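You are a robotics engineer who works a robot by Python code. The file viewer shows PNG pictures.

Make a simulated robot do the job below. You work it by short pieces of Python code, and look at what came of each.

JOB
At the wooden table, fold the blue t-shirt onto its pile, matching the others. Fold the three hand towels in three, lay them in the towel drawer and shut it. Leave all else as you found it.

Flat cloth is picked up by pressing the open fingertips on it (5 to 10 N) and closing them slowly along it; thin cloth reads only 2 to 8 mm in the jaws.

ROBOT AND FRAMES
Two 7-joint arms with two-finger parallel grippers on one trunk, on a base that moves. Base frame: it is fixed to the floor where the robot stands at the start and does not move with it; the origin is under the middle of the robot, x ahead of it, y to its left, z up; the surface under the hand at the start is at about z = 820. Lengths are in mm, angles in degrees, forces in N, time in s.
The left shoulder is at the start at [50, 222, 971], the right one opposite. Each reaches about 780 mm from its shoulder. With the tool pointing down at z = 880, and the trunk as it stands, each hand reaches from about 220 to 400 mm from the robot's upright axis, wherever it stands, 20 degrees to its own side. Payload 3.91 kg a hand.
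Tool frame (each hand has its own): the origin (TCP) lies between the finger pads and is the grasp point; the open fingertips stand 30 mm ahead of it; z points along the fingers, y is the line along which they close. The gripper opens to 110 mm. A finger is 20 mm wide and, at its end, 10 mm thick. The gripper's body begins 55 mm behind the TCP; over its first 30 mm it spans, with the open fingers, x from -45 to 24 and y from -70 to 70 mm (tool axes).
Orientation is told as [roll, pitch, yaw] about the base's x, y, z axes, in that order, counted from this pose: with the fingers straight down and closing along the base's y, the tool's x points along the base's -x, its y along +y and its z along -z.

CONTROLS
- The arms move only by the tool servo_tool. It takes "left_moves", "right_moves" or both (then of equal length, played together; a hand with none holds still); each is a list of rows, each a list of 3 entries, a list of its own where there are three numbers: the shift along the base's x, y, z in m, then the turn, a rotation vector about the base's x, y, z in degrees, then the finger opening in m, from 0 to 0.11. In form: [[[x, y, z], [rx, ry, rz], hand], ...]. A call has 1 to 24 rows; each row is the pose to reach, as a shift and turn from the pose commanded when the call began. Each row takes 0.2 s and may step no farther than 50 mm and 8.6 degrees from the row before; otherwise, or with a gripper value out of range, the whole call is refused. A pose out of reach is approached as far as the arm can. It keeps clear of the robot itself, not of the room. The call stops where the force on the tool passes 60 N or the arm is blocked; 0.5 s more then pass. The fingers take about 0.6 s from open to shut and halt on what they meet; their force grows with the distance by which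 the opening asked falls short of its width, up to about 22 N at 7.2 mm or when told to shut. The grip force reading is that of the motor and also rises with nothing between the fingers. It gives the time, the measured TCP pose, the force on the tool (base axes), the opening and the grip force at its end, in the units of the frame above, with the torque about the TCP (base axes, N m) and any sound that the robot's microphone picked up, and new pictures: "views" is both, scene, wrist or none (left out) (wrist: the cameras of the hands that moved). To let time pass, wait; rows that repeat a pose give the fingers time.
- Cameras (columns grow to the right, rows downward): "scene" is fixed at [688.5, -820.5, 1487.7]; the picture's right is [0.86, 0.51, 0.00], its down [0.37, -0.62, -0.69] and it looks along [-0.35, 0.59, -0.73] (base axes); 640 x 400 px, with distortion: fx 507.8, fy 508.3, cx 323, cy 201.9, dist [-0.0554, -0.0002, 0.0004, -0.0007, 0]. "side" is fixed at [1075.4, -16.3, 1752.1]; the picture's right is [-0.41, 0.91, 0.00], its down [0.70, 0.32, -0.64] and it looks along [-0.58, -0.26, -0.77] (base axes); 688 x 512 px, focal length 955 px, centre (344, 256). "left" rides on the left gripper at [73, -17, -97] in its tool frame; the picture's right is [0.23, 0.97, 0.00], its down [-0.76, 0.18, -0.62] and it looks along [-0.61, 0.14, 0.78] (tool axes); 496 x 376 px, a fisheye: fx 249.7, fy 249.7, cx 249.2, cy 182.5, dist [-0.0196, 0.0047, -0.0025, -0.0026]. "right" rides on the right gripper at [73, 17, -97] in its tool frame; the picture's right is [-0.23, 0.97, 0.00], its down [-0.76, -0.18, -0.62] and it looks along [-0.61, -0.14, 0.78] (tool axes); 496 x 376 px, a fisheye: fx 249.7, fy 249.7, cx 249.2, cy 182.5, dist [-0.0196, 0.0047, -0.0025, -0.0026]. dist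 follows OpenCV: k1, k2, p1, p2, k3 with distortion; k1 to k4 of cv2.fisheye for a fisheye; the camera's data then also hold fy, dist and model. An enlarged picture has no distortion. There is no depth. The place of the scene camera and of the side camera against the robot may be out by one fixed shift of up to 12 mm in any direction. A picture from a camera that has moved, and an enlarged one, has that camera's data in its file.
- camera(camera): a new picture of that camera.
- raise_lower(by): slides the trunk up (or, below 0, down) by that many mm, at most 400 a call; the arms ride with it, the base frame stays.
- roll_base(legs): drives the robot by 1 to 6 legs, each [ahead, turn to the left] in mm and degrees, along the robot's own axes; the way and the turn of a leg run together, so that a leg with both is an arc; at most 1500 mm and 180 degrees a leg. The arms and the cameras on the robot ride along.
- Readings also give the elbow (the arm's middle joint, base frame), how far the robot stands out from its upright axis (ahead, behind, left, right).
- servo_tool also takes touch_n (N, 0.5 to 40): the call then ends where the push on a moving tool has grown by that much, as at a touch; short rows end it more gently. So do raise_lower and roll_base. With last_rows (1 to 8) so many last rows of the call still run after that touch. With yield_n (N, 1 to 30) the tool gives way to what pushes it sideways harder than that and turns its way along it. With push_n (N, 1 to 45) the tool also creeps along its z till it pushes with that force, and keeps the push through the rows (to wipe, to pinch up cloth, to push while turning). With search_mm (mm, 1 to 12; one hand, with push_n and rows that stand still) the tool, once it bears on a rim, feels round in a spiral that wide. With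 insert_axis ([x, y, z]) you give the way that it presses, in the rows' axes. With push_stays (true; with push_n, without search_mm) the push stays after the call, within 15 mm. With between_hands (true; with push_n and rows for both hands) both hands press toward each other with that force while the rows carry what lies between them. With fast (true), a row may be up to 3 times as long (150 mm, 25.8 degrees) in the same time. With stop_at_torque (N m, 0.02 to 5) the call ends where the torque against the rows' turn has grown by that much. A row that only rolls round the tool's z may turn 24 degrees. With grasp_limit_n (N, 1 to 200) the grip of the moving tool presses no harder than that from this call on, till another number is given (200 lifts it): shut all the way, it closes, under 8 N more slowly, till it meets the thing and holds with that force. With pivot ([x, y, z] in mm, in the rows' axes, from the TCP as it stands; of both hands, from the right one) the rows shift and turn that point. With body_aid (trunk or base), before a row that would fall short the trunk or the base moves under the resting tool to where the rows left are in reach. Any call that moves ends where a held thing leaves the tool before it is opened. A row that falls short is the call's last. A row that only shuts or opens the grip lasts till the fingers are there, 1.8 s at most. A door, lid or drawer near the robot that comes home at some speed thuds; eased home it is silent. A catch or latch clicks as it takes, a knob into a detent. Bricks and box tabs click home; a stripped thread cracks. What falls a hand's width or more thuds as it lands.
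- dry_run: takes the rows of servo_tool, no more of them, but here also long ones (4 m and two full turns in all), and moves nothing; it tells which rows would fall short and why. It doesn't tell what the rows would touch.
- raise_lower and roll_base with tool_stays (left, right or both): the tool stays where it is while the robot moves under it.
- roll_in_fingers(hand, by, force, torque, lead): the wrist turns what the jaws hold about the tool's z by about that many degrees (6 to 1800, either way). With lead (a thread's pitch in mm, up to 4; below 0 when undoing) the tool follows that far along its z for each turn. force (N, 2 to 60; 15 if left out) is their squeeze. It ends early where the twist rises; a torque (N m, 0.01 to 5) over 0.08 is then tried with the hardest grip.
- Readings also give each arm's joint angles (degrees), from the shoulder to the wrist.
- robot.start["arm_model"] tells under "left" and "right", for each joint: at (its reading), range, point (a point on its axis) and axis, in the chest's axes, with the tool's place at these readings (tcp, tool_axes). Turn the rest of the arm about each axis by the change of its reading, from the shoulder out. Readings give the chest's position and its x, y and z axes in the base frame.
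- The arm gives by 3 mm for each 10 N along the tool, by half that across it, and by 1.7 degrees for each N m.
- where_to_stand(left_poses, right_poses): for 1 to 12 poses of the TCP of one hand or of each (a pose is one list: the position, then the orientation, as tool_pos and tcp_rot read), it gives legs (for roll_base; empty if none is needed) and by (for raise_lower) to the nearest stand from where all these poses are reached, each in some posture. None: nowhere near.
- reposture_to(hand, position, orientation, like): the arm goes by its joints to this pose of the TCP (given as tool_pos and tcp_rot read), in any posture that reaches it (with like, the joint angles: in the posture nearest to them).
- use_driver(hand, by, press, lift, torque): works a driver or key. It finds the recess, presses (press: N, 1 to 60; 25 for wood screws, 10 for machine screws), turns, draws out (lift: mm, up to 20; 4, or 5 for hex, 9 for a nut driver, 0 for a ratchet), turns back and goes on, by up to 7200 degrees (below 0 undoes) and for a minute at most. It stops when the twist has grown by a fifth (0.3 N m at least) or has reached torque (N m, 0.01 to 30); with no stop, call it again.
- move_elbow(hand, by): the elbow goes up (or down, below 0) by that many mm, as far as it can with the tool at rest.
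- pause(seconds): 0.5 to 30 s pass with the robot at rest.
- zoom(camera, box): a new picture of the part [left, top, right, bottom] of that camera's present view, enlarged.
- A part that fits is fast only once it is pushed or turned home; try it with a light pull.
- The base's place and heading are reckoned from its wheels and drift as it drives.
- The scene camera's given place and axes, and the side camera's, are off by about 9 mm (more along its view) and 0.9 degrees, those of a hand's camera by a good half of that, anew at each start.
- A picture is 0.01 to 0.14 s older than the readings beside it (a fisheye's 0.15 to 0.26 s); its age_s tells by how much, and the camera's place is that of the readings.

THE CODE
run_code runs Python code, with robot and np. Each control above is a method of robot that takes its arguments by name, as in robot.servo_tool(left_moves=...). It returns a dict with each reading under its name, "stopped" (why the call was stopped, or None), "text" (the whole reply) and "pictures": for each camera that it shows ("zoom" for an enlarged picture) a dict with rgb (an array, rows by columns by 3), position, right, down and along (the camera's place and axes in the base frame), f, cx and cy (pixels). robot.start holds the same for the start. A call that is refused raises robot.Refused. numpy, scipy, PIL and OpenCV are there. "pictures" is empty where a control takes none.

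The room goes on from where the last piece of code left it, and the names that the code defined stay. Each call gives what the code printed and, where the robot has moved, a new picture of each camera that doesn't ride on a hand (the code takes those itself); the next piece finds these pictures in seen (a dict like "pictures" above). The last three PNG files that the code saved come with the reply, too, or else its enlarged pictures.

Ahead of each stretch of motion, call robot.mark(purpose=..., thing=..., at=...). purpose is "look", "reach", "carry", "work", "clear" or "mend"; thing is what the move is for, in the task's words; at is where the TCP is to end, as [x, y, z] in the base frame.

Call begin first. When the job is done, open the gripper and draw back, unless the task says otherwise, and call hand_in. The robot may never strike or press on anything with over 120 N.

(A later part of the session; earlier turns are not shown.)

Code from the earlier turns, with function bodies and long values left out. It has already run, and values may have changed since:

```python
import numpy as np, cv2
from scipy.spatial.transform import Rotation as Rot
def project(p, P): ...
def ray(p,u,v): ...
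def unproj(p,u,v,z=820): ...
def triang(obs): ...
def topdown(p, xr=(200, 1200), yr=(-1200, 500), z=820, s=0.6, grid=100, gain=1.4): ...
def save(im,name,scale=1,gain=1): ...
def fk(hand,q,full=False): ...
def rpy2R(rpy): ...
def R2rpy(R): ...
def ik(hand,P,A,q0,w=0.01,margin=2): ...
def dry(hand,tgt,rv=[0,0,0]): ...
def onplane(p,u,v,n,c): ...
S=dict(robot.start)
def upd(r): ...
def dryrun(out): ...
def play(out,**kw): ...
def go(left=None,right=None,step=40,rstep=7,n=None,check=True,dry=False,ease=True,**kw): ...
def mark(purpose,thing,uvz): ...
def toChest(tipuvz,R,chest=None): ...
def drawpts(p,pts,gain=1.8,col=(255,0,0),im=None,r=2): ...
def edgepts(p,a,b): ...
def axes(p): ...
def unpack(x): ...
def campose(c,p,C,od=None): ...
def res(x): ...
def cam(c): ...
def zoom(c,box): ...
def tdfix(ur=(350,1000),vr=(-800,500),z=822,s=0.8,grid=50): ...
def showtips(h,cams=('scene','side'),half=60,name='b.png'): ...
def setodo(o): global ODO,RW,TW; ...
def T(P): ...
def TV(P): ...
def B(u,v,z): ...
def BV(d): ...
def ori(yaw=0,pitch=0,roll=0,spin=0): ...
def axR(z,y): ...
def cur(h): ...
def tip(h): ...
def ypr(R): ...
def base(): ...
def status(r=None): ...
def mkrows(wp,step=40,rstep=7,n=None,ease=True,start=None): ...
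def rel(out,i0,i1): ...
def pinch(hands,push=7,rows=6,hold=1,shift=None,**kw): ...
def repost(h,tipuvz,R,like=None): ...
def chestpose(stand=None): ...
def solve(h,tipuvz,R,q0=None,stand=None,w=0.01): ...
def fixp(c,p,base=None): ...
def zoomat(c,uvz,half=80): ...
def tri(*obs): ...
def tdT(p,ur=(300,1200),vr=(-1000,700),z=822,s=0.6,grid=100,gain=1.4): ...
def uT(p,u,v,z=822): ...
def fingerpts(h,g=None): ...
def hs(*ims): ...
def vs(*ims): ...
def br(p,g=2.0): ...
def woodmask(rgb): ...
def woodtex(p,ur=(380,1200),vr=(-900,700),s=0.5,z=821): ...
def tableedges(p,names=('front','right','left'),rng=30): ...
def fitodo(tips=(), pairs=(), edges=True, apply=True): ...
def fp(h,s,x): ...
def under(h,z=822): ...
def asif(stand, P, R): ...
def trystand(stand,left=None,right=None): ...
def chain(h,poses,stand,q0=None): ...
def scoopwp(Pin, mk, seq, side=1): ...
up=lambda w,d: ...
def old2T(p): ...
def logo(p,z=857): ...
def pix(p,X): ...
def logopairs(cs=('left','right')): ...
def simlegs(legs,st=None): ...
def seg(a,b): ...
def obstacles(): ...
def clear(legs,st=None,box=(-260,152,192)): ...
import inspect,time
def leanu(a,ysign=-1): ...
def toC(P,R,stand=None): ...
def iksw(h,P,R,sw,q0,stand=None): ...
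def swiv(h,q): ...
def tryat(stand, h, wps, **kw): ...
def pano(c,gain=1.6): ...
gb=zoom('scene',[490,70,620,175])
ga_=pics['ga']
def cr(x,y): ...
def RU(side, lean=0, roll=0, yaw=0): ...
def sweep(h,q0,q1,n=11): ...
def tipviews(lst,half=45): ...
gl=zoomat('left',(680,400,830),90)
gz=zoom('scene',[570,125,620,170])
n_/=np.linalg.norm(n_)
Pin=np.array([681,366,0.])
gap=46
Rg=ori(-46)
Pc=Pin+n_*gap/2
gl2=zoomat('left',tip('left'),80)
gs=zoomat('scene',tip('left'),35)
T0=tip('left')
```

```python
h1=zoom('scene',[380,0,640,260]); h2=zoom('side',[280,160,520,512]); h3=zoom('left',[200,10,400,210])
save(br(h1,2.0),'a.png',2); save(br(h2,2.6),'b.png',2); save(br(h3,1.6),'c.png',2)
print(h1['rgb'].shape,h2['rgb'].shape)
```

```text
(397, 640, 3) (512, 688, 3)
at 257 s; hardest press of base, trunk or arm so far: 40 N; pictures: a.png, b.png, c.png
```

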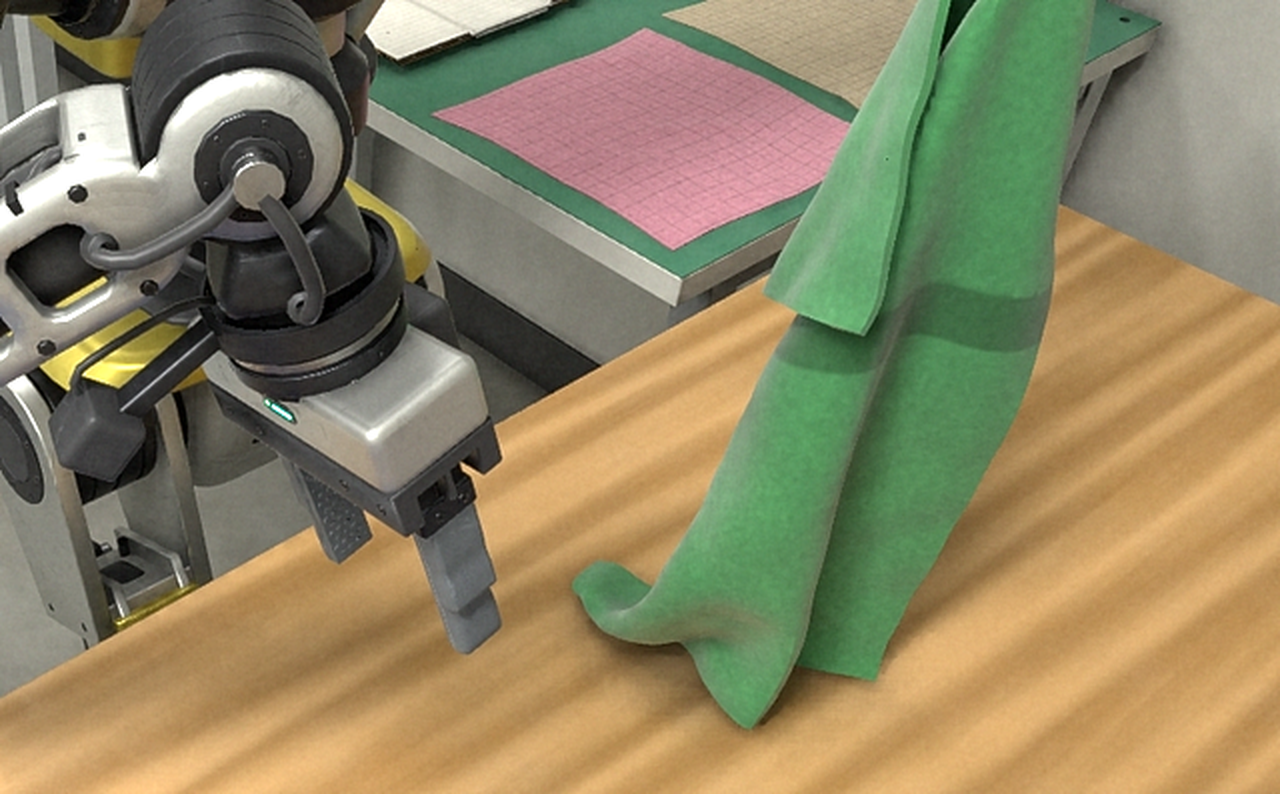

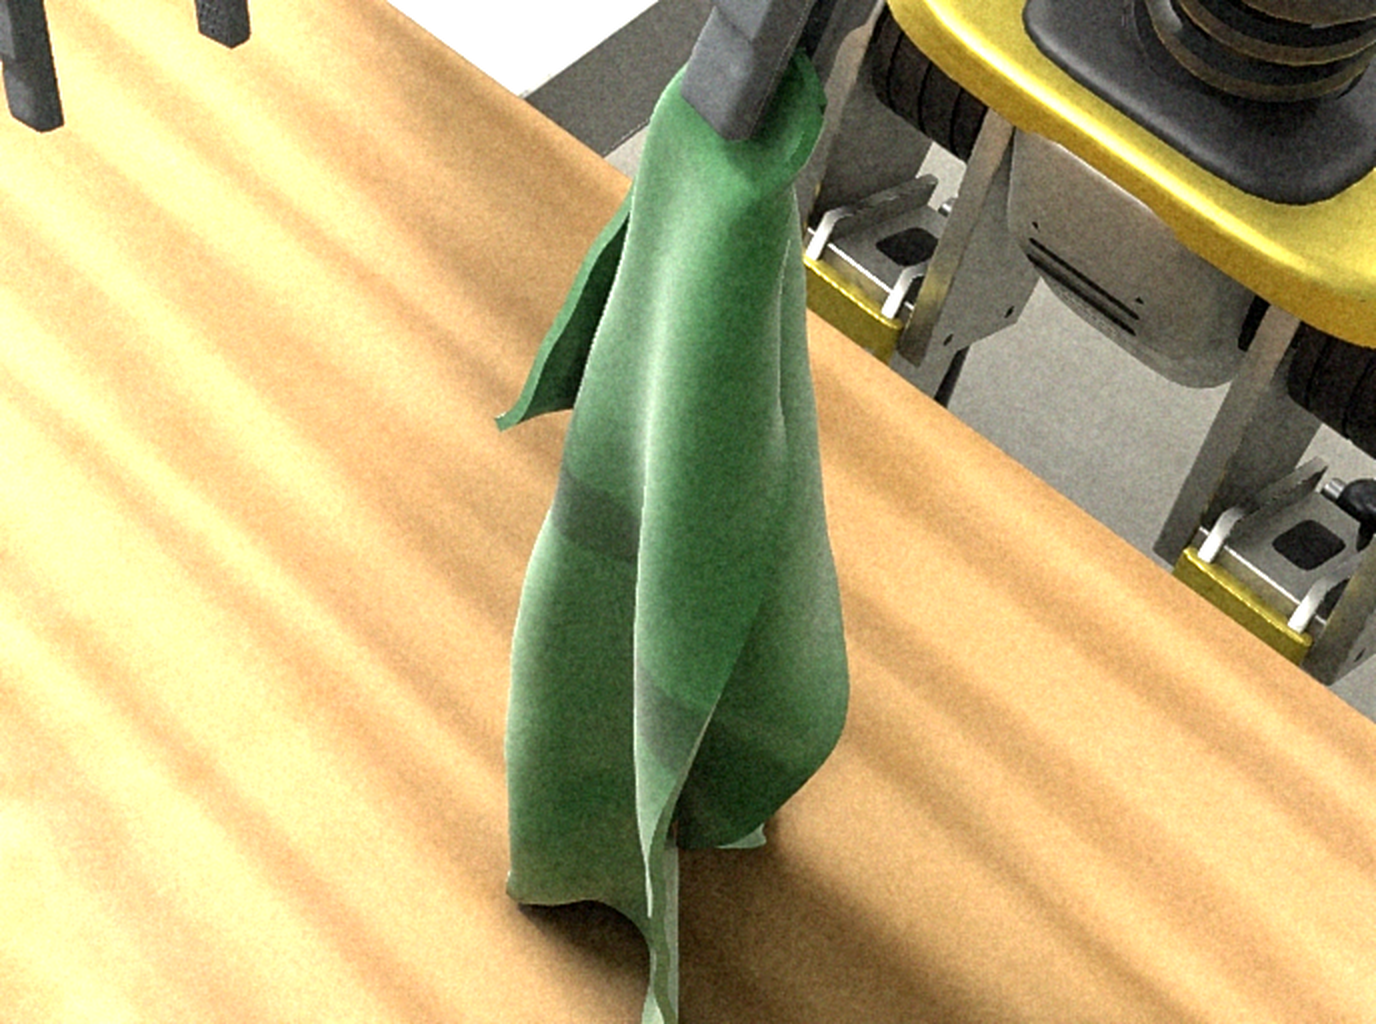

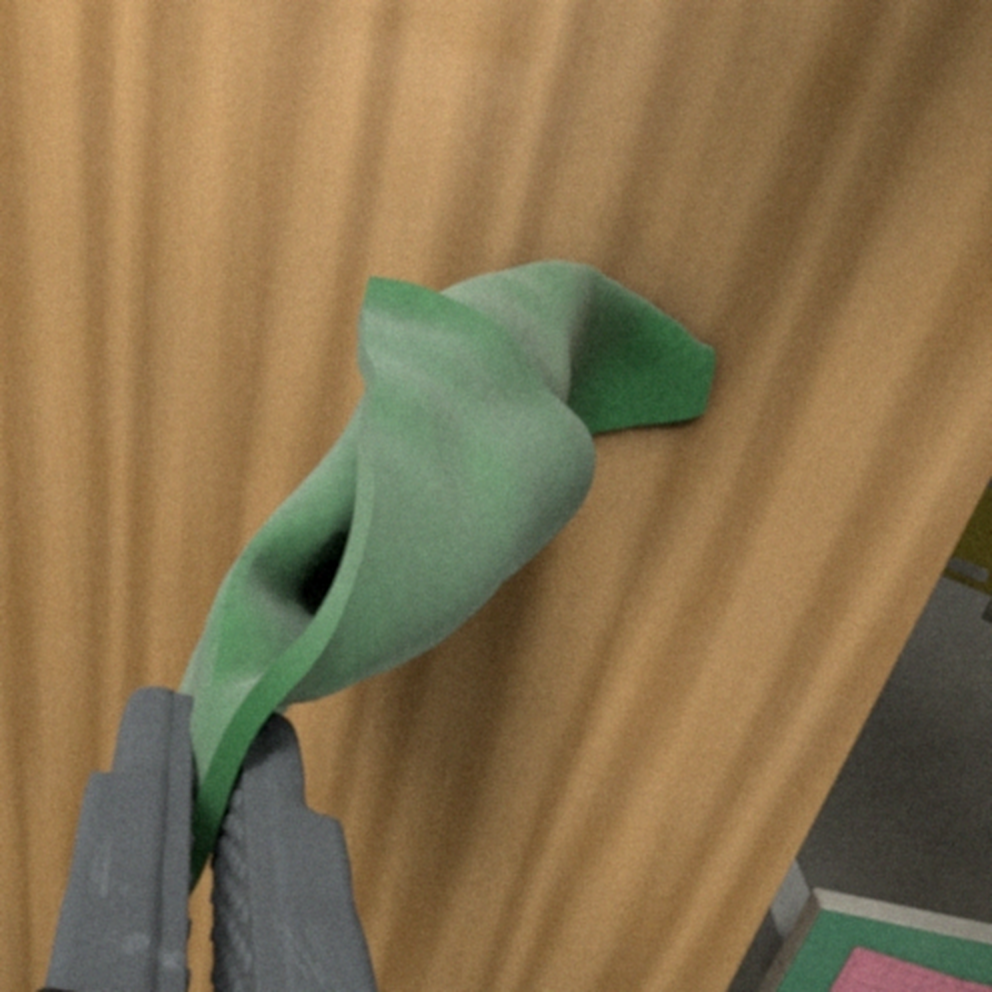

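```python
Y=tri((h1,864/2,335/2),(h2,499/2,428/2),(h3,372/2,278/2)); print('Y',Y)
print('Y2',tri((h1,864/2,335/2),(h2,499/2,428/2)))
# points along the short edge (up) and long edge
def epi(pa,xa,ya,pb,poly):
    # match a point of picture a with the polyline of picture b
    best=None
    poly=np.array(poly,float)
    for i in range(len(poly)-1):
        for s in np.linspace(0,1,21):
            x,y=poly[i]+(poly[i+1]-poly[i])*s
            P,e=tri((pa,xa,ya),(pb,x,y))
            if best is None or e.max()<best[1]: best=(P,e.max())
    return np.round(best[0],1),round(best[1],1)
se=np.array([(499,428),(520,400),(560,310),(600,240),(630,195)])/2
for x,y in ((880,305),(893,240),(915,130),(940,20)): print('short',epi(h1,x/2,y/2,h2,se))
le=np.array([(372,278),(440,290),(480,310),(560,395),(595,450)])/2
for x,y in ((820,318),(790,305),(765,290)): print('long',epi(h1,x/2,y/2,h3,le), epi(h1,x/2,y/2,h2,np.array([(499,428),(540,415),(575,408),(640,400)])/2))
print('bottom corners',np.round(uT(h1,878/2,680/2,823)),np.round(uT(h1,573/2,585/2,823)),tri((h1,750/2,728/2),(h2,515/2,903/2)))
tz=zoomat('side',tip('left'),40); save(br(tz,3),'a.png',1.6)
```

```text
Y (array([ 675.3,   19.9, 1090.5]), array([1.6, 1.4, 2.3]))
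Y2 (array([ 676.1,   21.3, 1091. ]), array([0.5, 0.5]))
short (array([ 675.5,   26.6, 1104.5]), np.float64(0.0))
short (array([ 668.5,   31.5, 1131.5]), np.float64(0.3))
short (array([ 657.6,   40.4, 1173.8]), np.float64(0.0))
short (array([ 652.7,   51.4, 1209.2]), np.float64(6.7))
long (array([ 654.3,   19.4, 1089. ]), np.float64(0.1)) (array([ 649.4,   28.7, 1082.3]), np.float64(0.1))
long (array([ 632.7,   29.9, 1079.6]), np.float64(0.1)) (array([ 630.1,   35.3, 1075.2]), np.float64(0.7))
long (array([ 605.1,   51.9, 1063.8]), np.float64(0.0)) (array([ 622.6,   32.7, 1074.7]), np.float64(7.0))
bottom corners [707. 119. 823.] [544.  35. 823.] (array([683.9,  35.1, 818.7]), array([0.7, 0.7]))
at 257 s; hardest press of base, trunk or arm so far: 40 N; pictures: a.png
```

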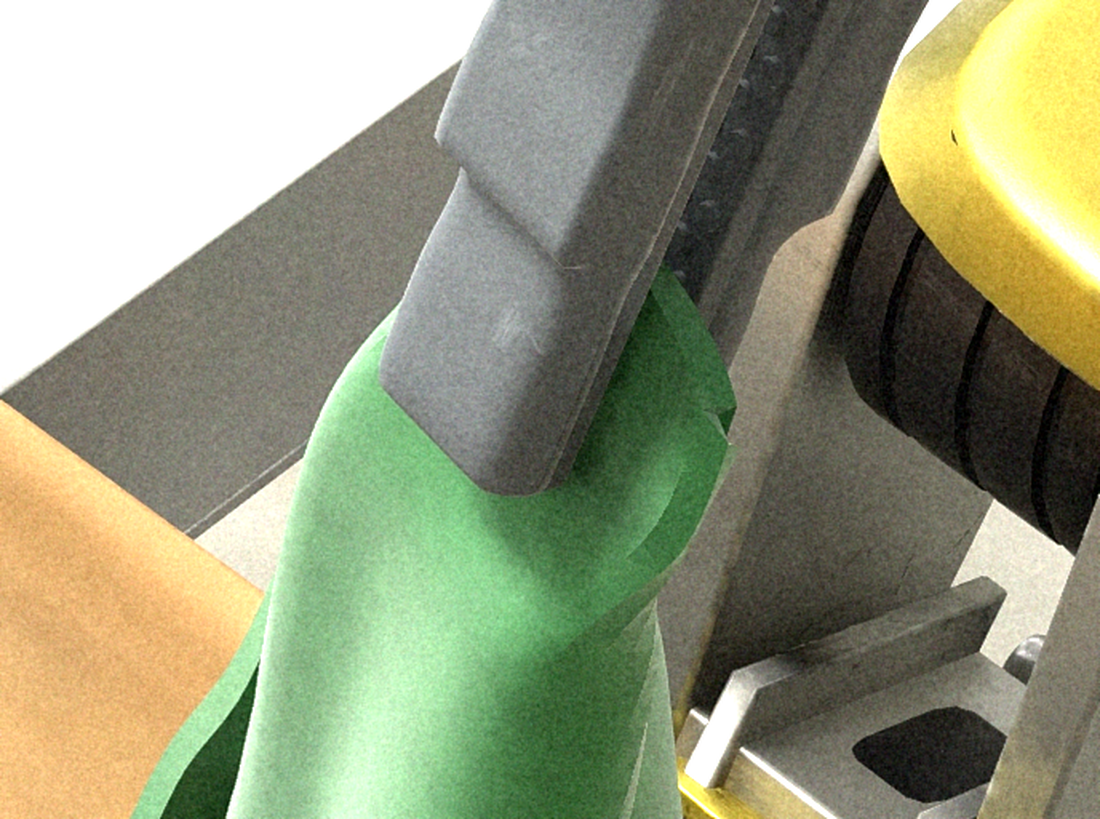

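```python
def Rflap(l,s,cam=-1):
    # fingers along l; the camera (tool +x) toward cam*s
    l=np.array(l,float); l/=np.linalg.norm(l); x=cam*np.array(s,float); x-=l*(x@l); x/=np.linalg.norm(x)
    return np.c_[x,np.cross(l,x),l]
RL=cur('left')[1]
RL2=Rot.from_euler('z',-55,degrees=True).as_matrix()@RU(1,10,0,-10)
RL2=Rot.from_euler('y',-15,degrees=True).as_matrix()@RL2
Rp=Rflap((-0.3,0.88,-0.36),(0.1,0.3,0.95))
wl=[((700,60,1330),RL2,0)]; wr=[((700,-115,1190),Rp,56)]
print(np.round(RL2,2))
go(left=wl,right=wr,dry=True,step=30,rstep=6.5)
print(solve('right',*wr[0][:2]))
```

```text
[[-0.9 -0.4  0.3]
 [-0.4  0.9 -0.2]
 [-0.2 -0.3 -0.9]]
11 rows: every row is in reach
(array([  61.3,   29.5,  -22.5,   82.8,  120.9, -103.2,  -39.3]), np.float64(0.0), np.float64(0.0), array([ 549.4, -370.9, 1089.1]))
at 257 s; hardest press of base, trunk or arm so far: 40 N; pictures: scene, side
```

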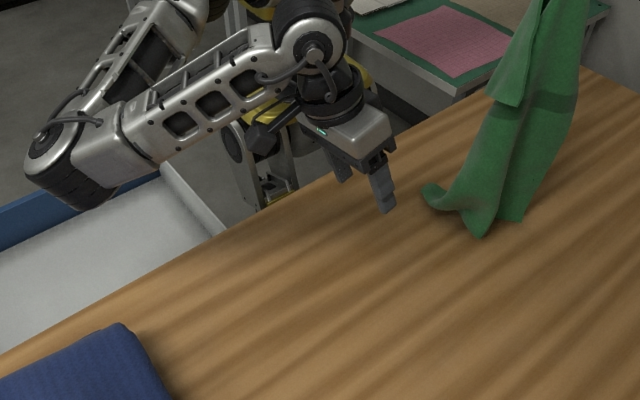

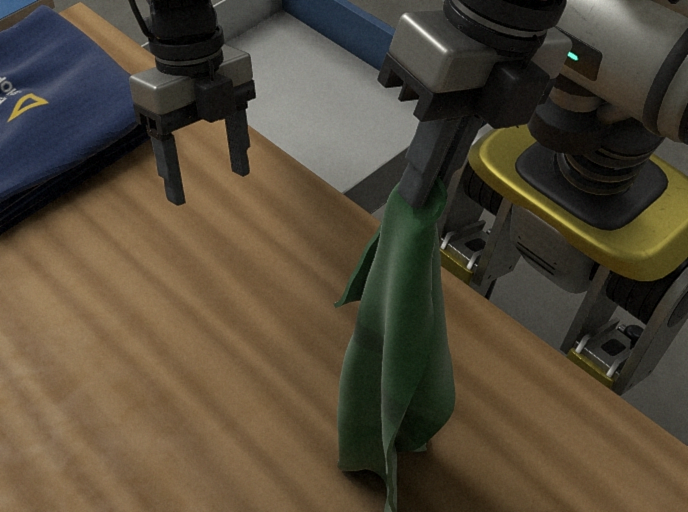

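```python
mark('reach','green hand towel second corner',wr[0][0])
go(left=wl,right=wr,step=30,rstep=6.5); status()
upd(robot.pause(seconds=1.5))
def look3(P,hand='right',half=(70,80,90)):
    a=zoomat('scene',P,half[0]); b=zoomat('side',P,half[1]); c=zoomat(hand,P,half[2]); return a,b,c
h1,h2,h3=look3((660,10,1150))
save(br(h1,2),'a.png',1.6); save(br(h2,2.6),'b.png',1.6); save(br(h3,2),'c.png',2)
```

```text
left tip [ 700.8   60.5 1329.4] ypr [ 26.1 -13.6 -16.9] F [-2.6 -1.9 -0.9] open 5.9 gf 7.6 q [136  26 -89  82 117 -98  87] elb [ 516.  327. 1401.]
right tip [ 699.5 -115.3 1189.5] ypr [ 80.4 -66.2  26.5] F [-2.4  0.2 -0.1] open 56.2 gf 0.1 q [  62   32  -26   83  123 -101  -41] elb [ 547. -379. 1095.]
t 260.7 base [270.1  -0.9  -1.4] chest z 1199.8
at 263 s; hardest press of base, trunk or arm so far: 40 N; pictures: scene, side, a.png, b.png, c.png
```

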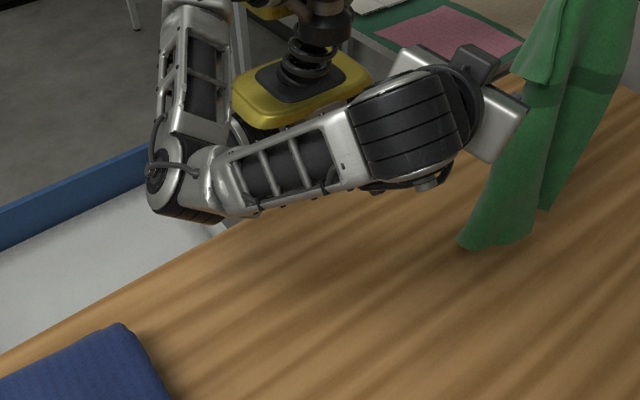

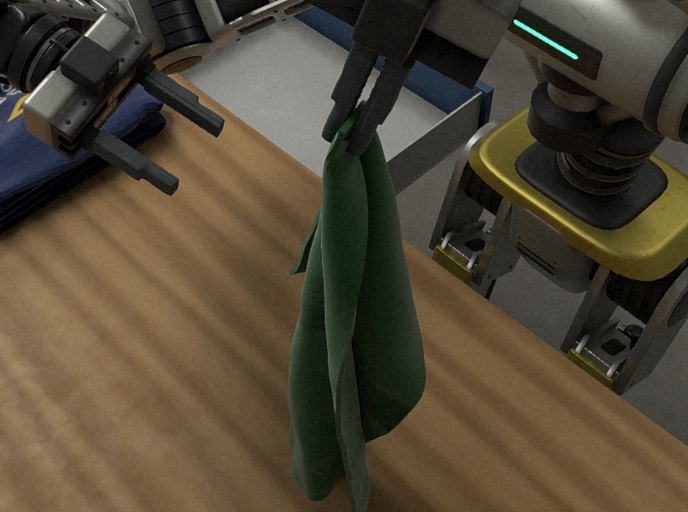

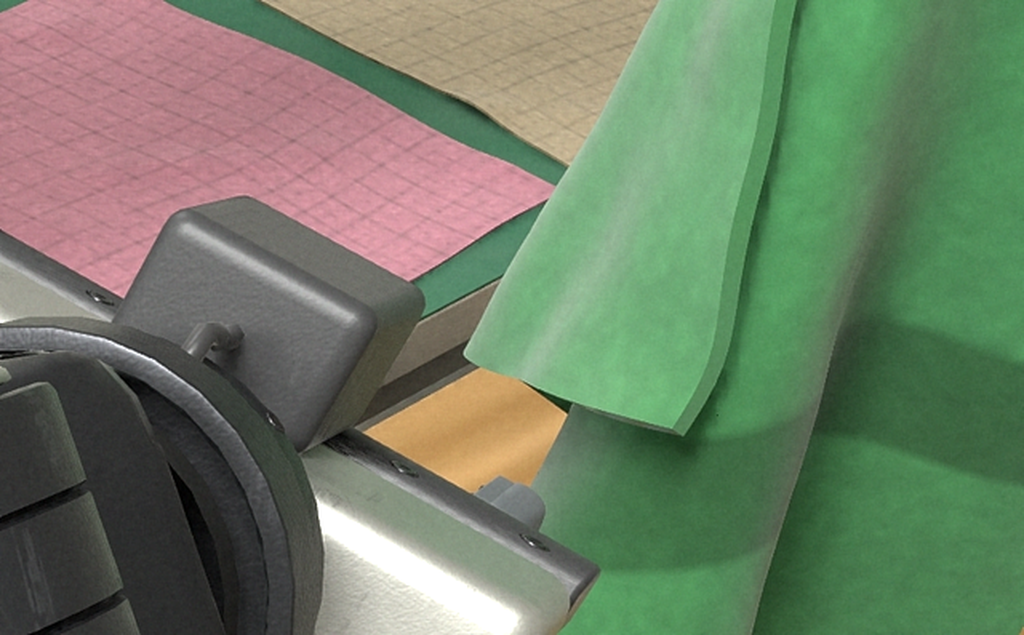

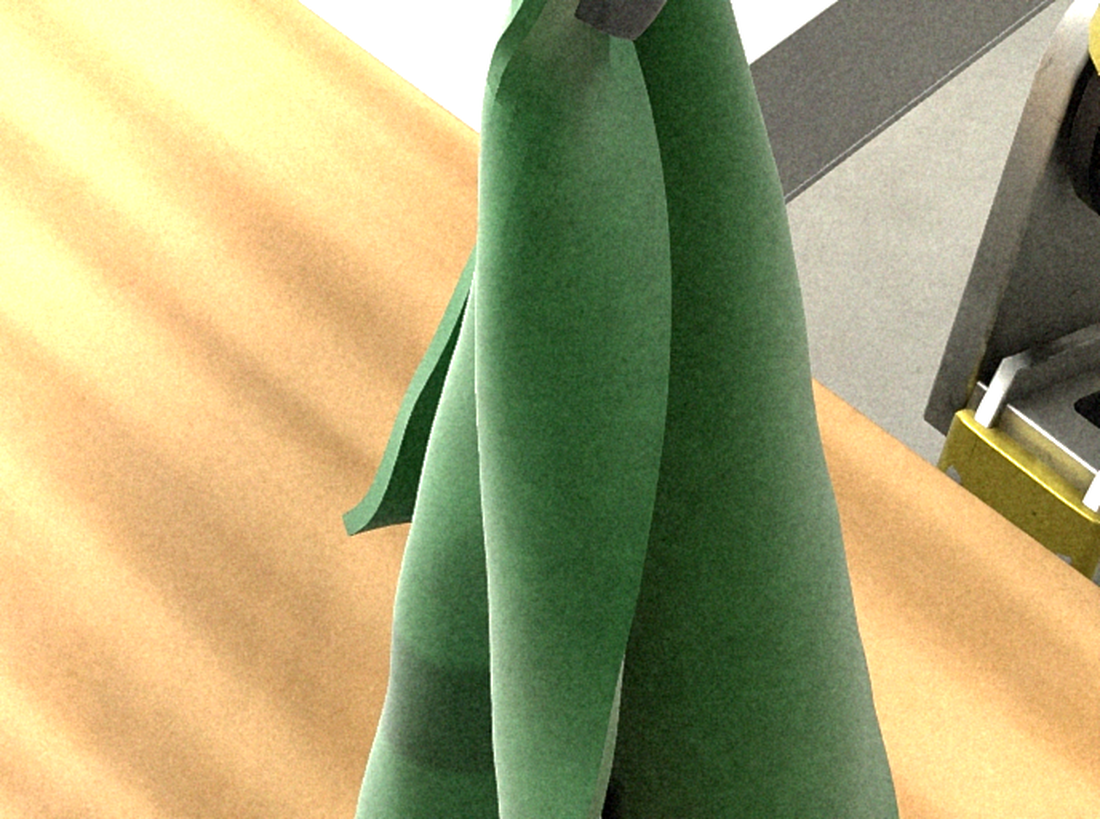

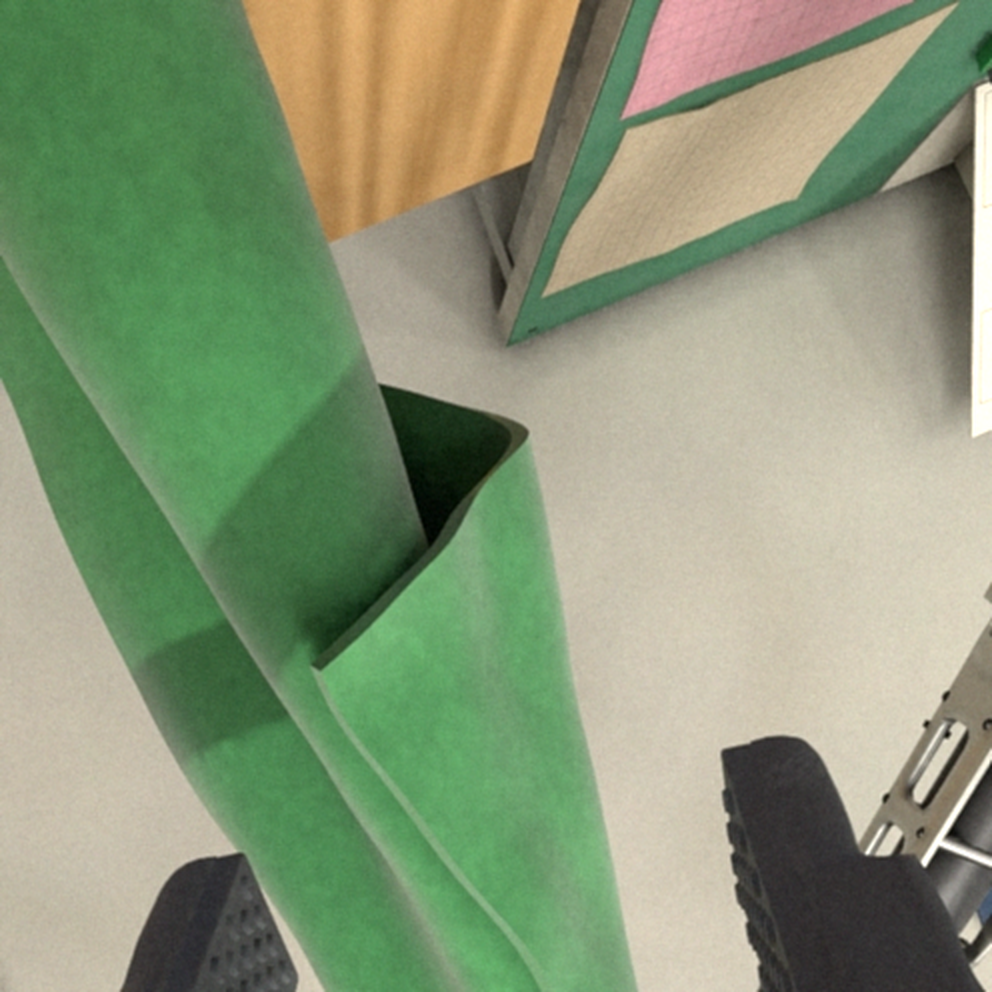

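```python
print('Y',tri((h1,680/1.6,433/1.6),(h2,349/1.6,526/1.6),(h3,316/2,667/2)))
print('bend',tri((h1,466/1.6,355/1.6),(h3,527/2,433/2)))
se=np.array([(349,526),(370,495),(410,400),(450,310),(474,255)])/1.6
for x,y in ((715,370),(735,260),(765,120),(785,10)): print('short',epi(h1,x/1.6,y/1.6,h2,se))
le=np.array([(316,667),(430,555),(470,495),(527,433)])/2
for x,y in ((630,420),(580,403),(520,378)): print('long',epi(h1,x/1.6,y/1.6,h3,le))
fr=[]
for i in range(4):
    p_=zoomat('side',(680,20,1140),90); fr.append(br(p_,2.6)); time.sleep(0.3)
save(vs(hs(fr[0],fr[1]),hs(fr[2],fr[3])),'a.png',1.1)
hl=cam('left'); save(br(hl,1.8),'b.png',2)
```

```text
Y (array([ 706.6,    3.7, 1149.8]), array([0.9, 1.3, 2.1]))
bend (array([ 632.8,   48.4, 1115. ]), array([0.9, 0.9]))
short (array([ 707.3,    8.8, 1162.5]), np.float64(0.0))
short (array([ 701.4,   12.4, 1182.6]), np.float64(0.0))
short (array([ 695. ,   17.4, 1207.3]), np.float64(0.1))
short (array([ 689.3,   20.7, 1226. ]), np.float64(0.1))
long (array([ 696.5,    4.3, 1147.2]), np.float64(0.0))
long (array([ 681.5,   11.4, 1141. ]), np.float64(0.2))
long (array([ 658.6,   28. , 1128.9]), np.float64(0.0))
at 263 s; hardest press of base, trunk or arm so far: 40 N; pictures: a.png, b.png
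```

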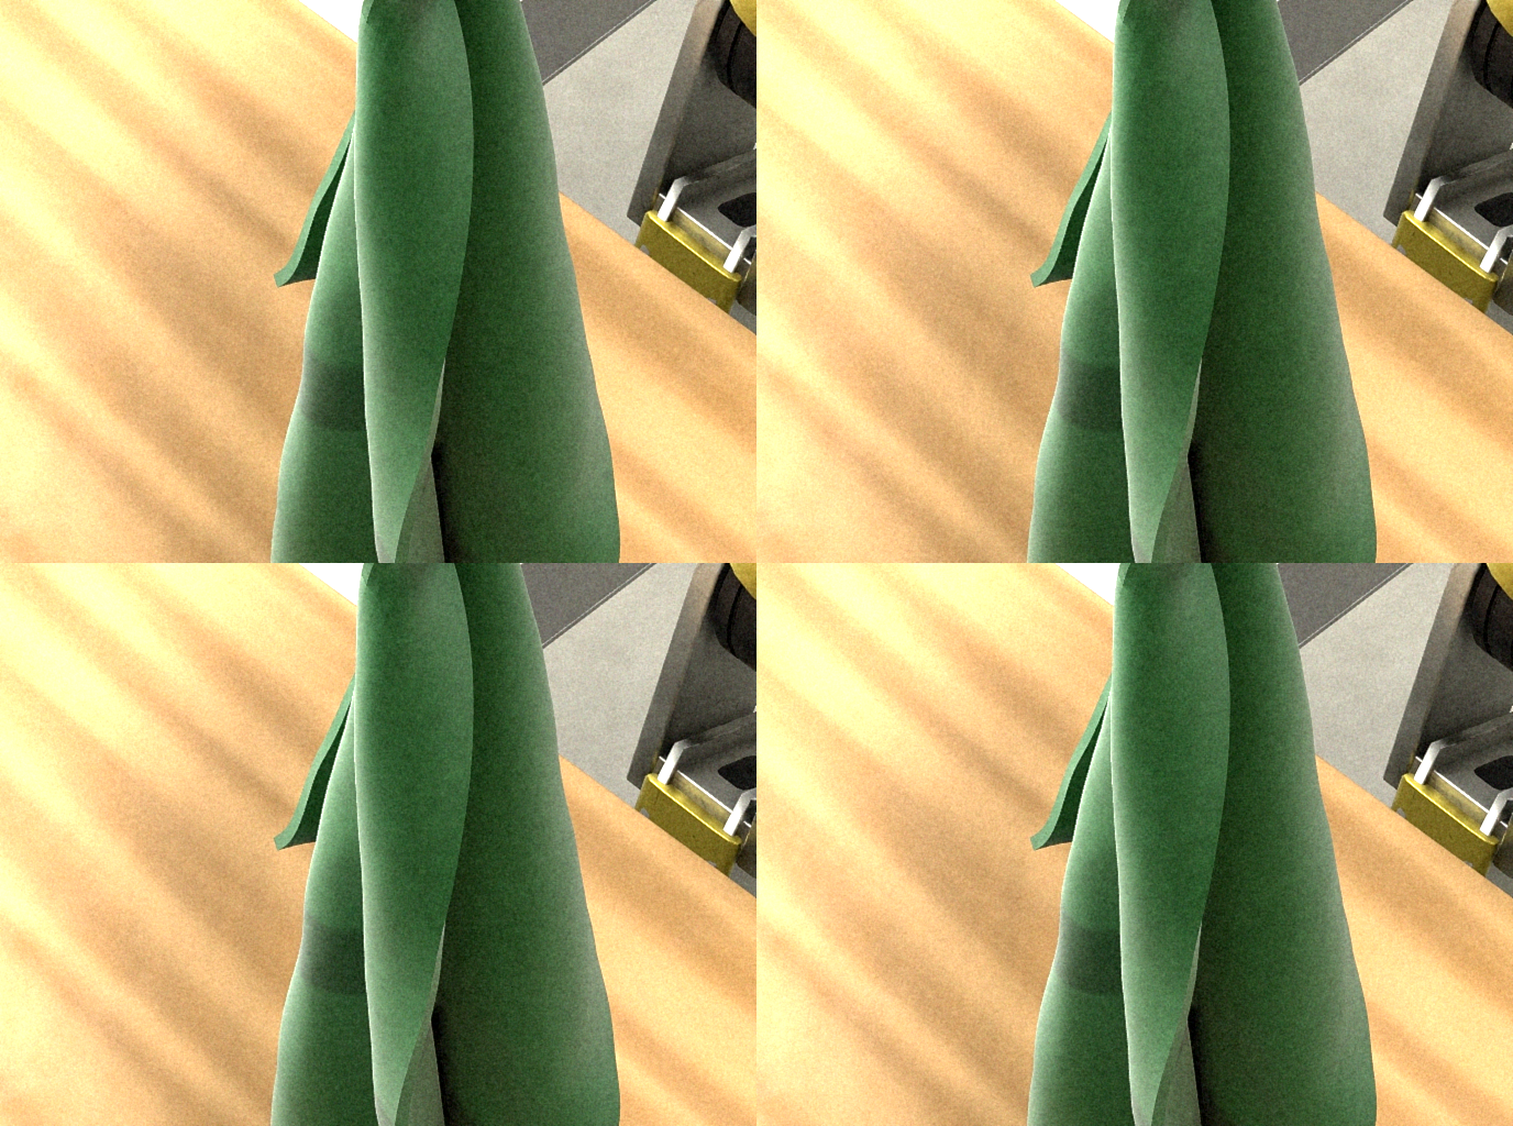

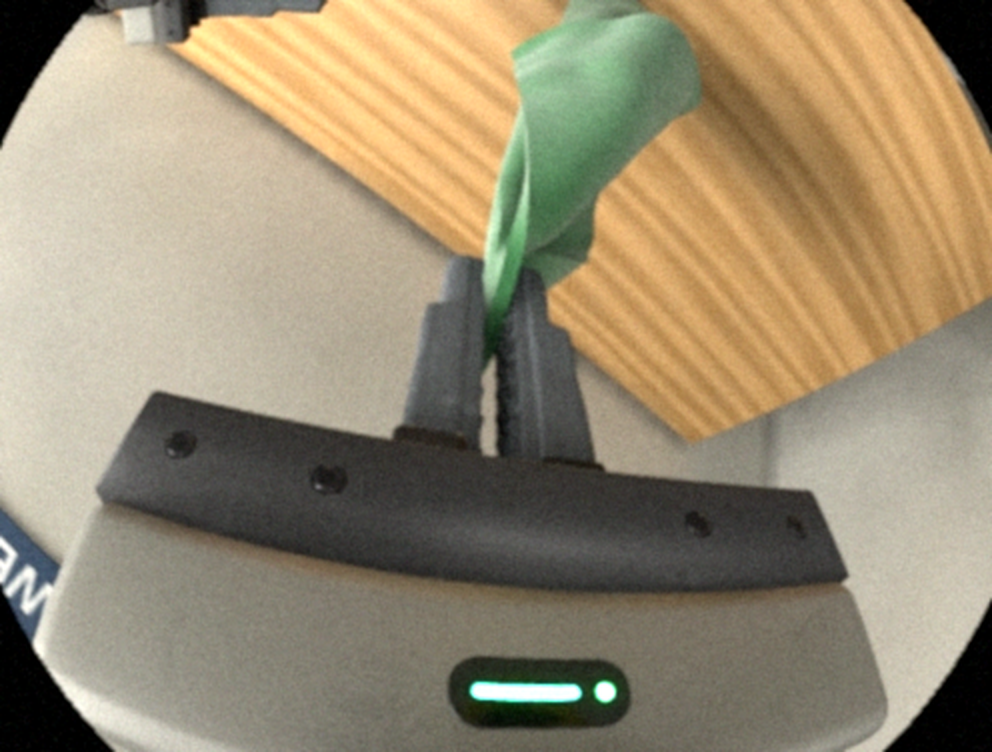

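```python
lo=np.array([(195,565),(215,530),(270,455),(330,385),(362,355)])/2
for x,y in ((620,568),(670,568),(720,560),(765,540)): print('band low',epi(h1,x/1.6,y/1.6,h3,lo))
Yc=np.array([706.6,3.7,1150.]); s_=np.array([-0.25,0.22,0.94])
for l in ((-0.85,0.33,-0.33),(-0.76,0.5,-0.4),(-0.7,0.45,-0.55),(-0.62,0.65,-0.42)):
    Rf=Rflap(l,s_); l=Rf[:,2]; G=Yc+16*s_+28*l
    print(np.round(l,2),end=' '); go(right=[(G-70*l,Rf,40),(G,Rf,40)],dry=True)
    print(np.round(solve('right',G,Rf)[0]))
```

```text
band low (array([ 702.6,   11.4, 1111.2]), np.float64(0.0))
band low (array([ 712.3,   12.4, 1116.3]), np.float64(0.0))
band low (array([ 719.1,   18.1, 1119.7]), np.float64(0.0))
band low (array([ 716.6,   42.3, 1112.9]), np.float64(0.0))
[-0.9  0.3 -0.3] 11 rows: right hand would fall short: row 5, 6, 7, 8, 9, 10, 11 (row 5: joint 6 at its end (1 is at the shoulder); short by 6.0 mm and 2.0 degrees; no clear posture reaches the last pose from here; it does with the base 100.0 mm ahead and 0.0 to the left; it does with the tool turned by [5.0, -9.0, -28.0] degrees about the base axes; with body_aid the robot looks for a place from which the rows are in reach)
[  94.    5.  -92.   47.  162. -113.  -93.]
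[-0.8  0.5 -0.4] 9 rows: right hand would fall short: row 6, 7 (row 6: joint 5, 6 at its end (1 is at the shoulder); short by 20.0 mm and 7.0 degrees; another posture of the arm reaches the last pose; with body_aid the robot looks for a place from which the rows are in reach)
[  86.    6.  -69.   46.  142. -113.  -84.]
[-0.7  0.5 -0.6] 10 rows: right hand would fall short: row 7, 8 (row 7: joint 5, 6 at its end (1 is at the shoulder); short by 18.0 mm and 6.0 degrees; another posture of the arm reaches the last pose; with body_aid the robot looks for a place from which the rows are in reach)
[  88.    6.  -67.   50.  133. -113.  -83.]
[-0.6  0.7 -0.4] 8 rows: every row is in reach
[  71.    5.  -38.   62.  116. -111.  -68.]
at 263 s; hardest press of base, trunk or arm so far: 40 N; pictures: scene, side
```

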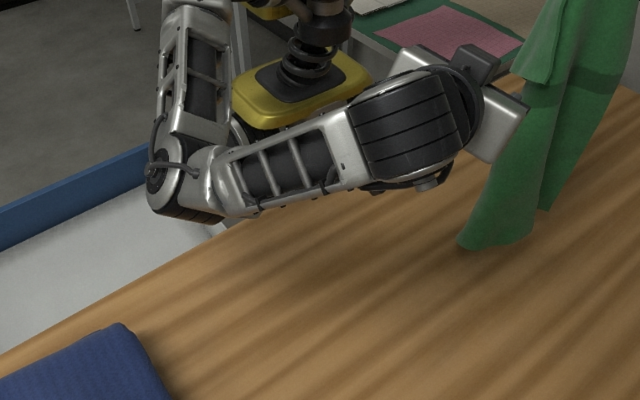

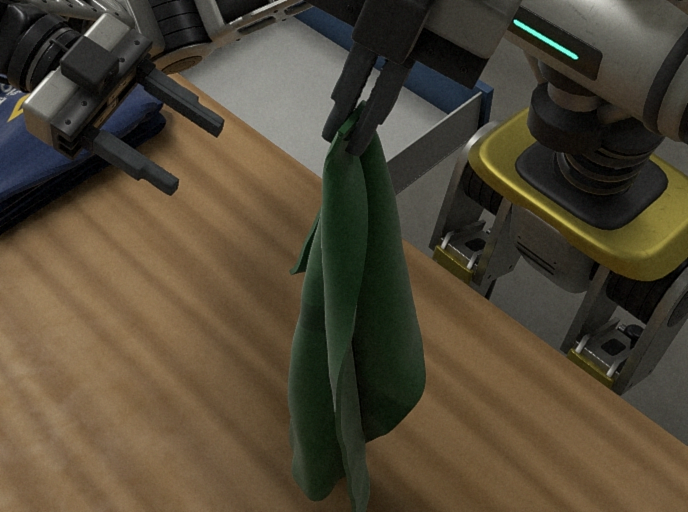

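```python
Rf=Rflap((-0.64,0.63,-0.44),s_); l=Rf[:,2]; m=Rf[:,1]*np.sign(Rf[:,1]@[1,1,0]); print(np.round(l,2),np.round(m,2))
E=np.array([705,11,1169.]); gp=36
C=E+(6-gp/2)*m
go(right=[(C-55*l,Rf,gp),(C-18*l,Rf,gp)],step=25,rstep=6); status()
h1,h2,h3=look3(E,half=(50,60,110))
save(br(h1,2),'a.png',1.4); save(br(h2,2.8),'b.png',1.6); save(drawpts(h3,[E,Yc],2),'c.png',2)
```

```text
[-0.6  0.6 -0.4] [0.7 0.7 0. ]
left tip [ 700.9   60.6 1329.3] ypr [ 26.1 -13.6 -16.9] F [-1.9 -1.3 -0.2] open 5.9 gf 7.1 q [136  26 -88  82 117 -98  87] elb [ 516.  327. 1400.]
right tip [ 708.4   -8.9 1176.4] ypr [137.7 -64.1  -2. ] F [-0.6 -1.5  0.9] open 35.1 gf 0.0 q [  89   14  -69   51  143 -107  -82] elb [ 606. -286. 1202.]
t 265.8 base [270.1  -0.9  -1.4] chest z 1199.2
at 266 s; hardest press of base, trunk or arm so far: 40 N; pictures: scene, side, a.png, b.png, c.png
```

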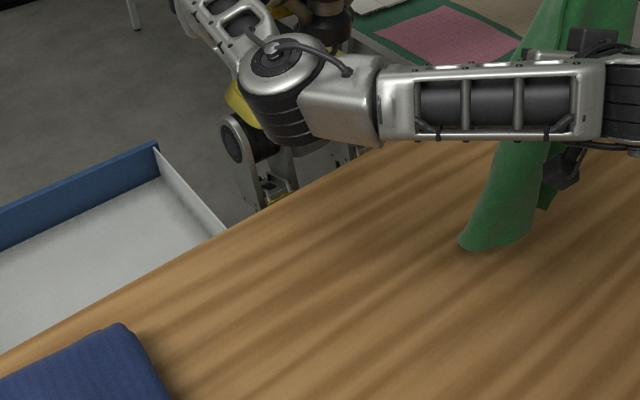

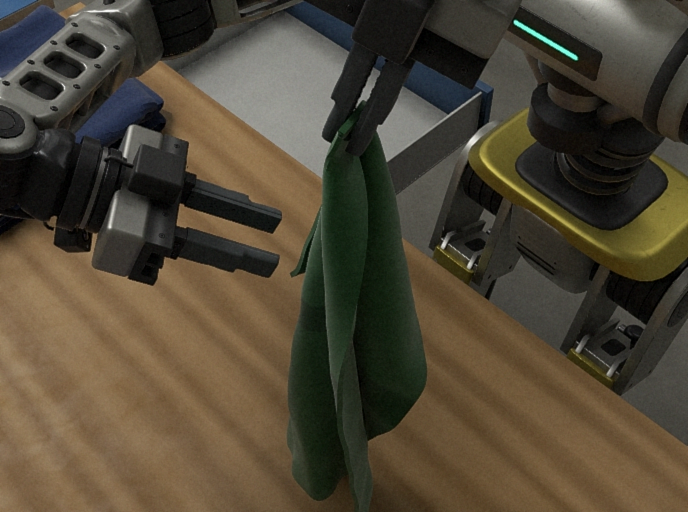

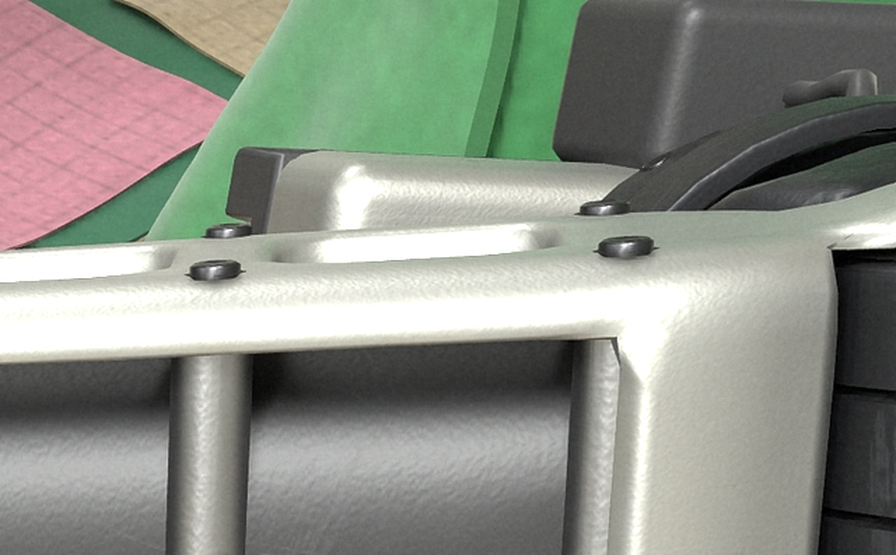

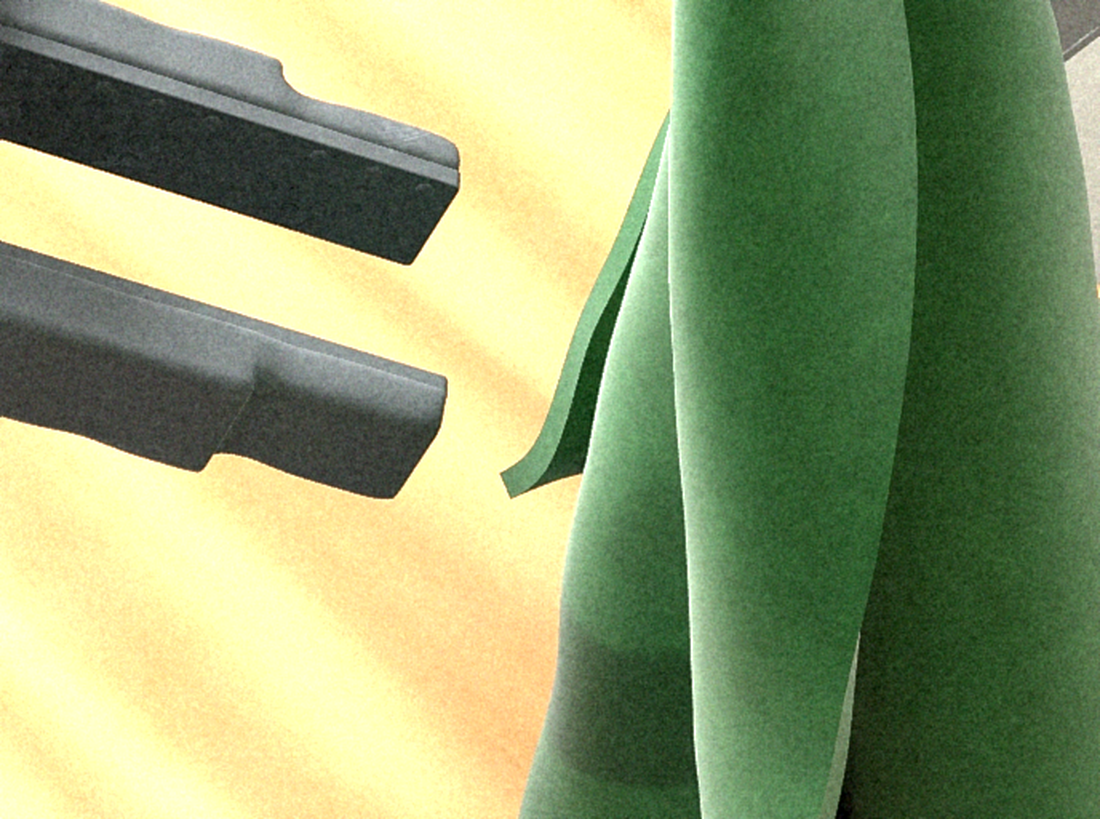

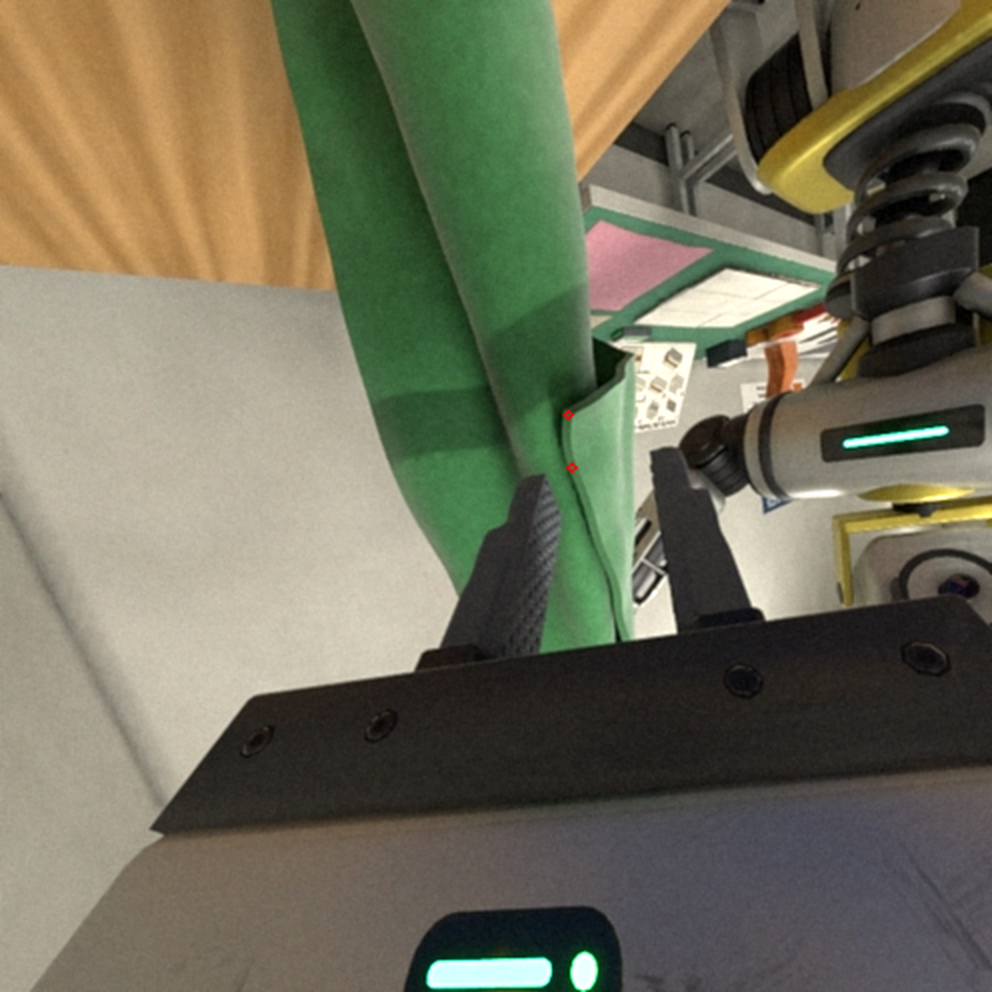

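```python
go(right=[(C+6*l+1*m,Rf,gp),(C+31*l-5*m,Rf,gp)],step=10); status()
h2=zoomat('side',E,60); h3=zoomat('right',E,80)
save(br(h2,2.8),'b.png',1.6); save(br(h3,2),'c.png',2)
```

```text
left tip [ 700.9   60.6 1329.4] ypr [ 26.1 -13.6 -16.9] F [-2.1 -1.4 -0.1] open 5.9 gf 7.4 q [136  26 -88  82 117 -98  87] elb [ 516.  327. 1400.]
right tip [ 673.    18.5 1155.6] ypr [137.9 -63.5  -2.2] F [-0.9 -0.8  0.9] open 35.1 gf 0.0 q [ 85  17 -69  66 142 -98 -77] elb [ 601. -302. 1180.]
t 267.6 base [270.1  -0.9  -1.4] chest z 1199.2
at 270 s; hardest press of base, trunk or arm so far: 40 N; pictures: scene, side, b.png, c.png
```

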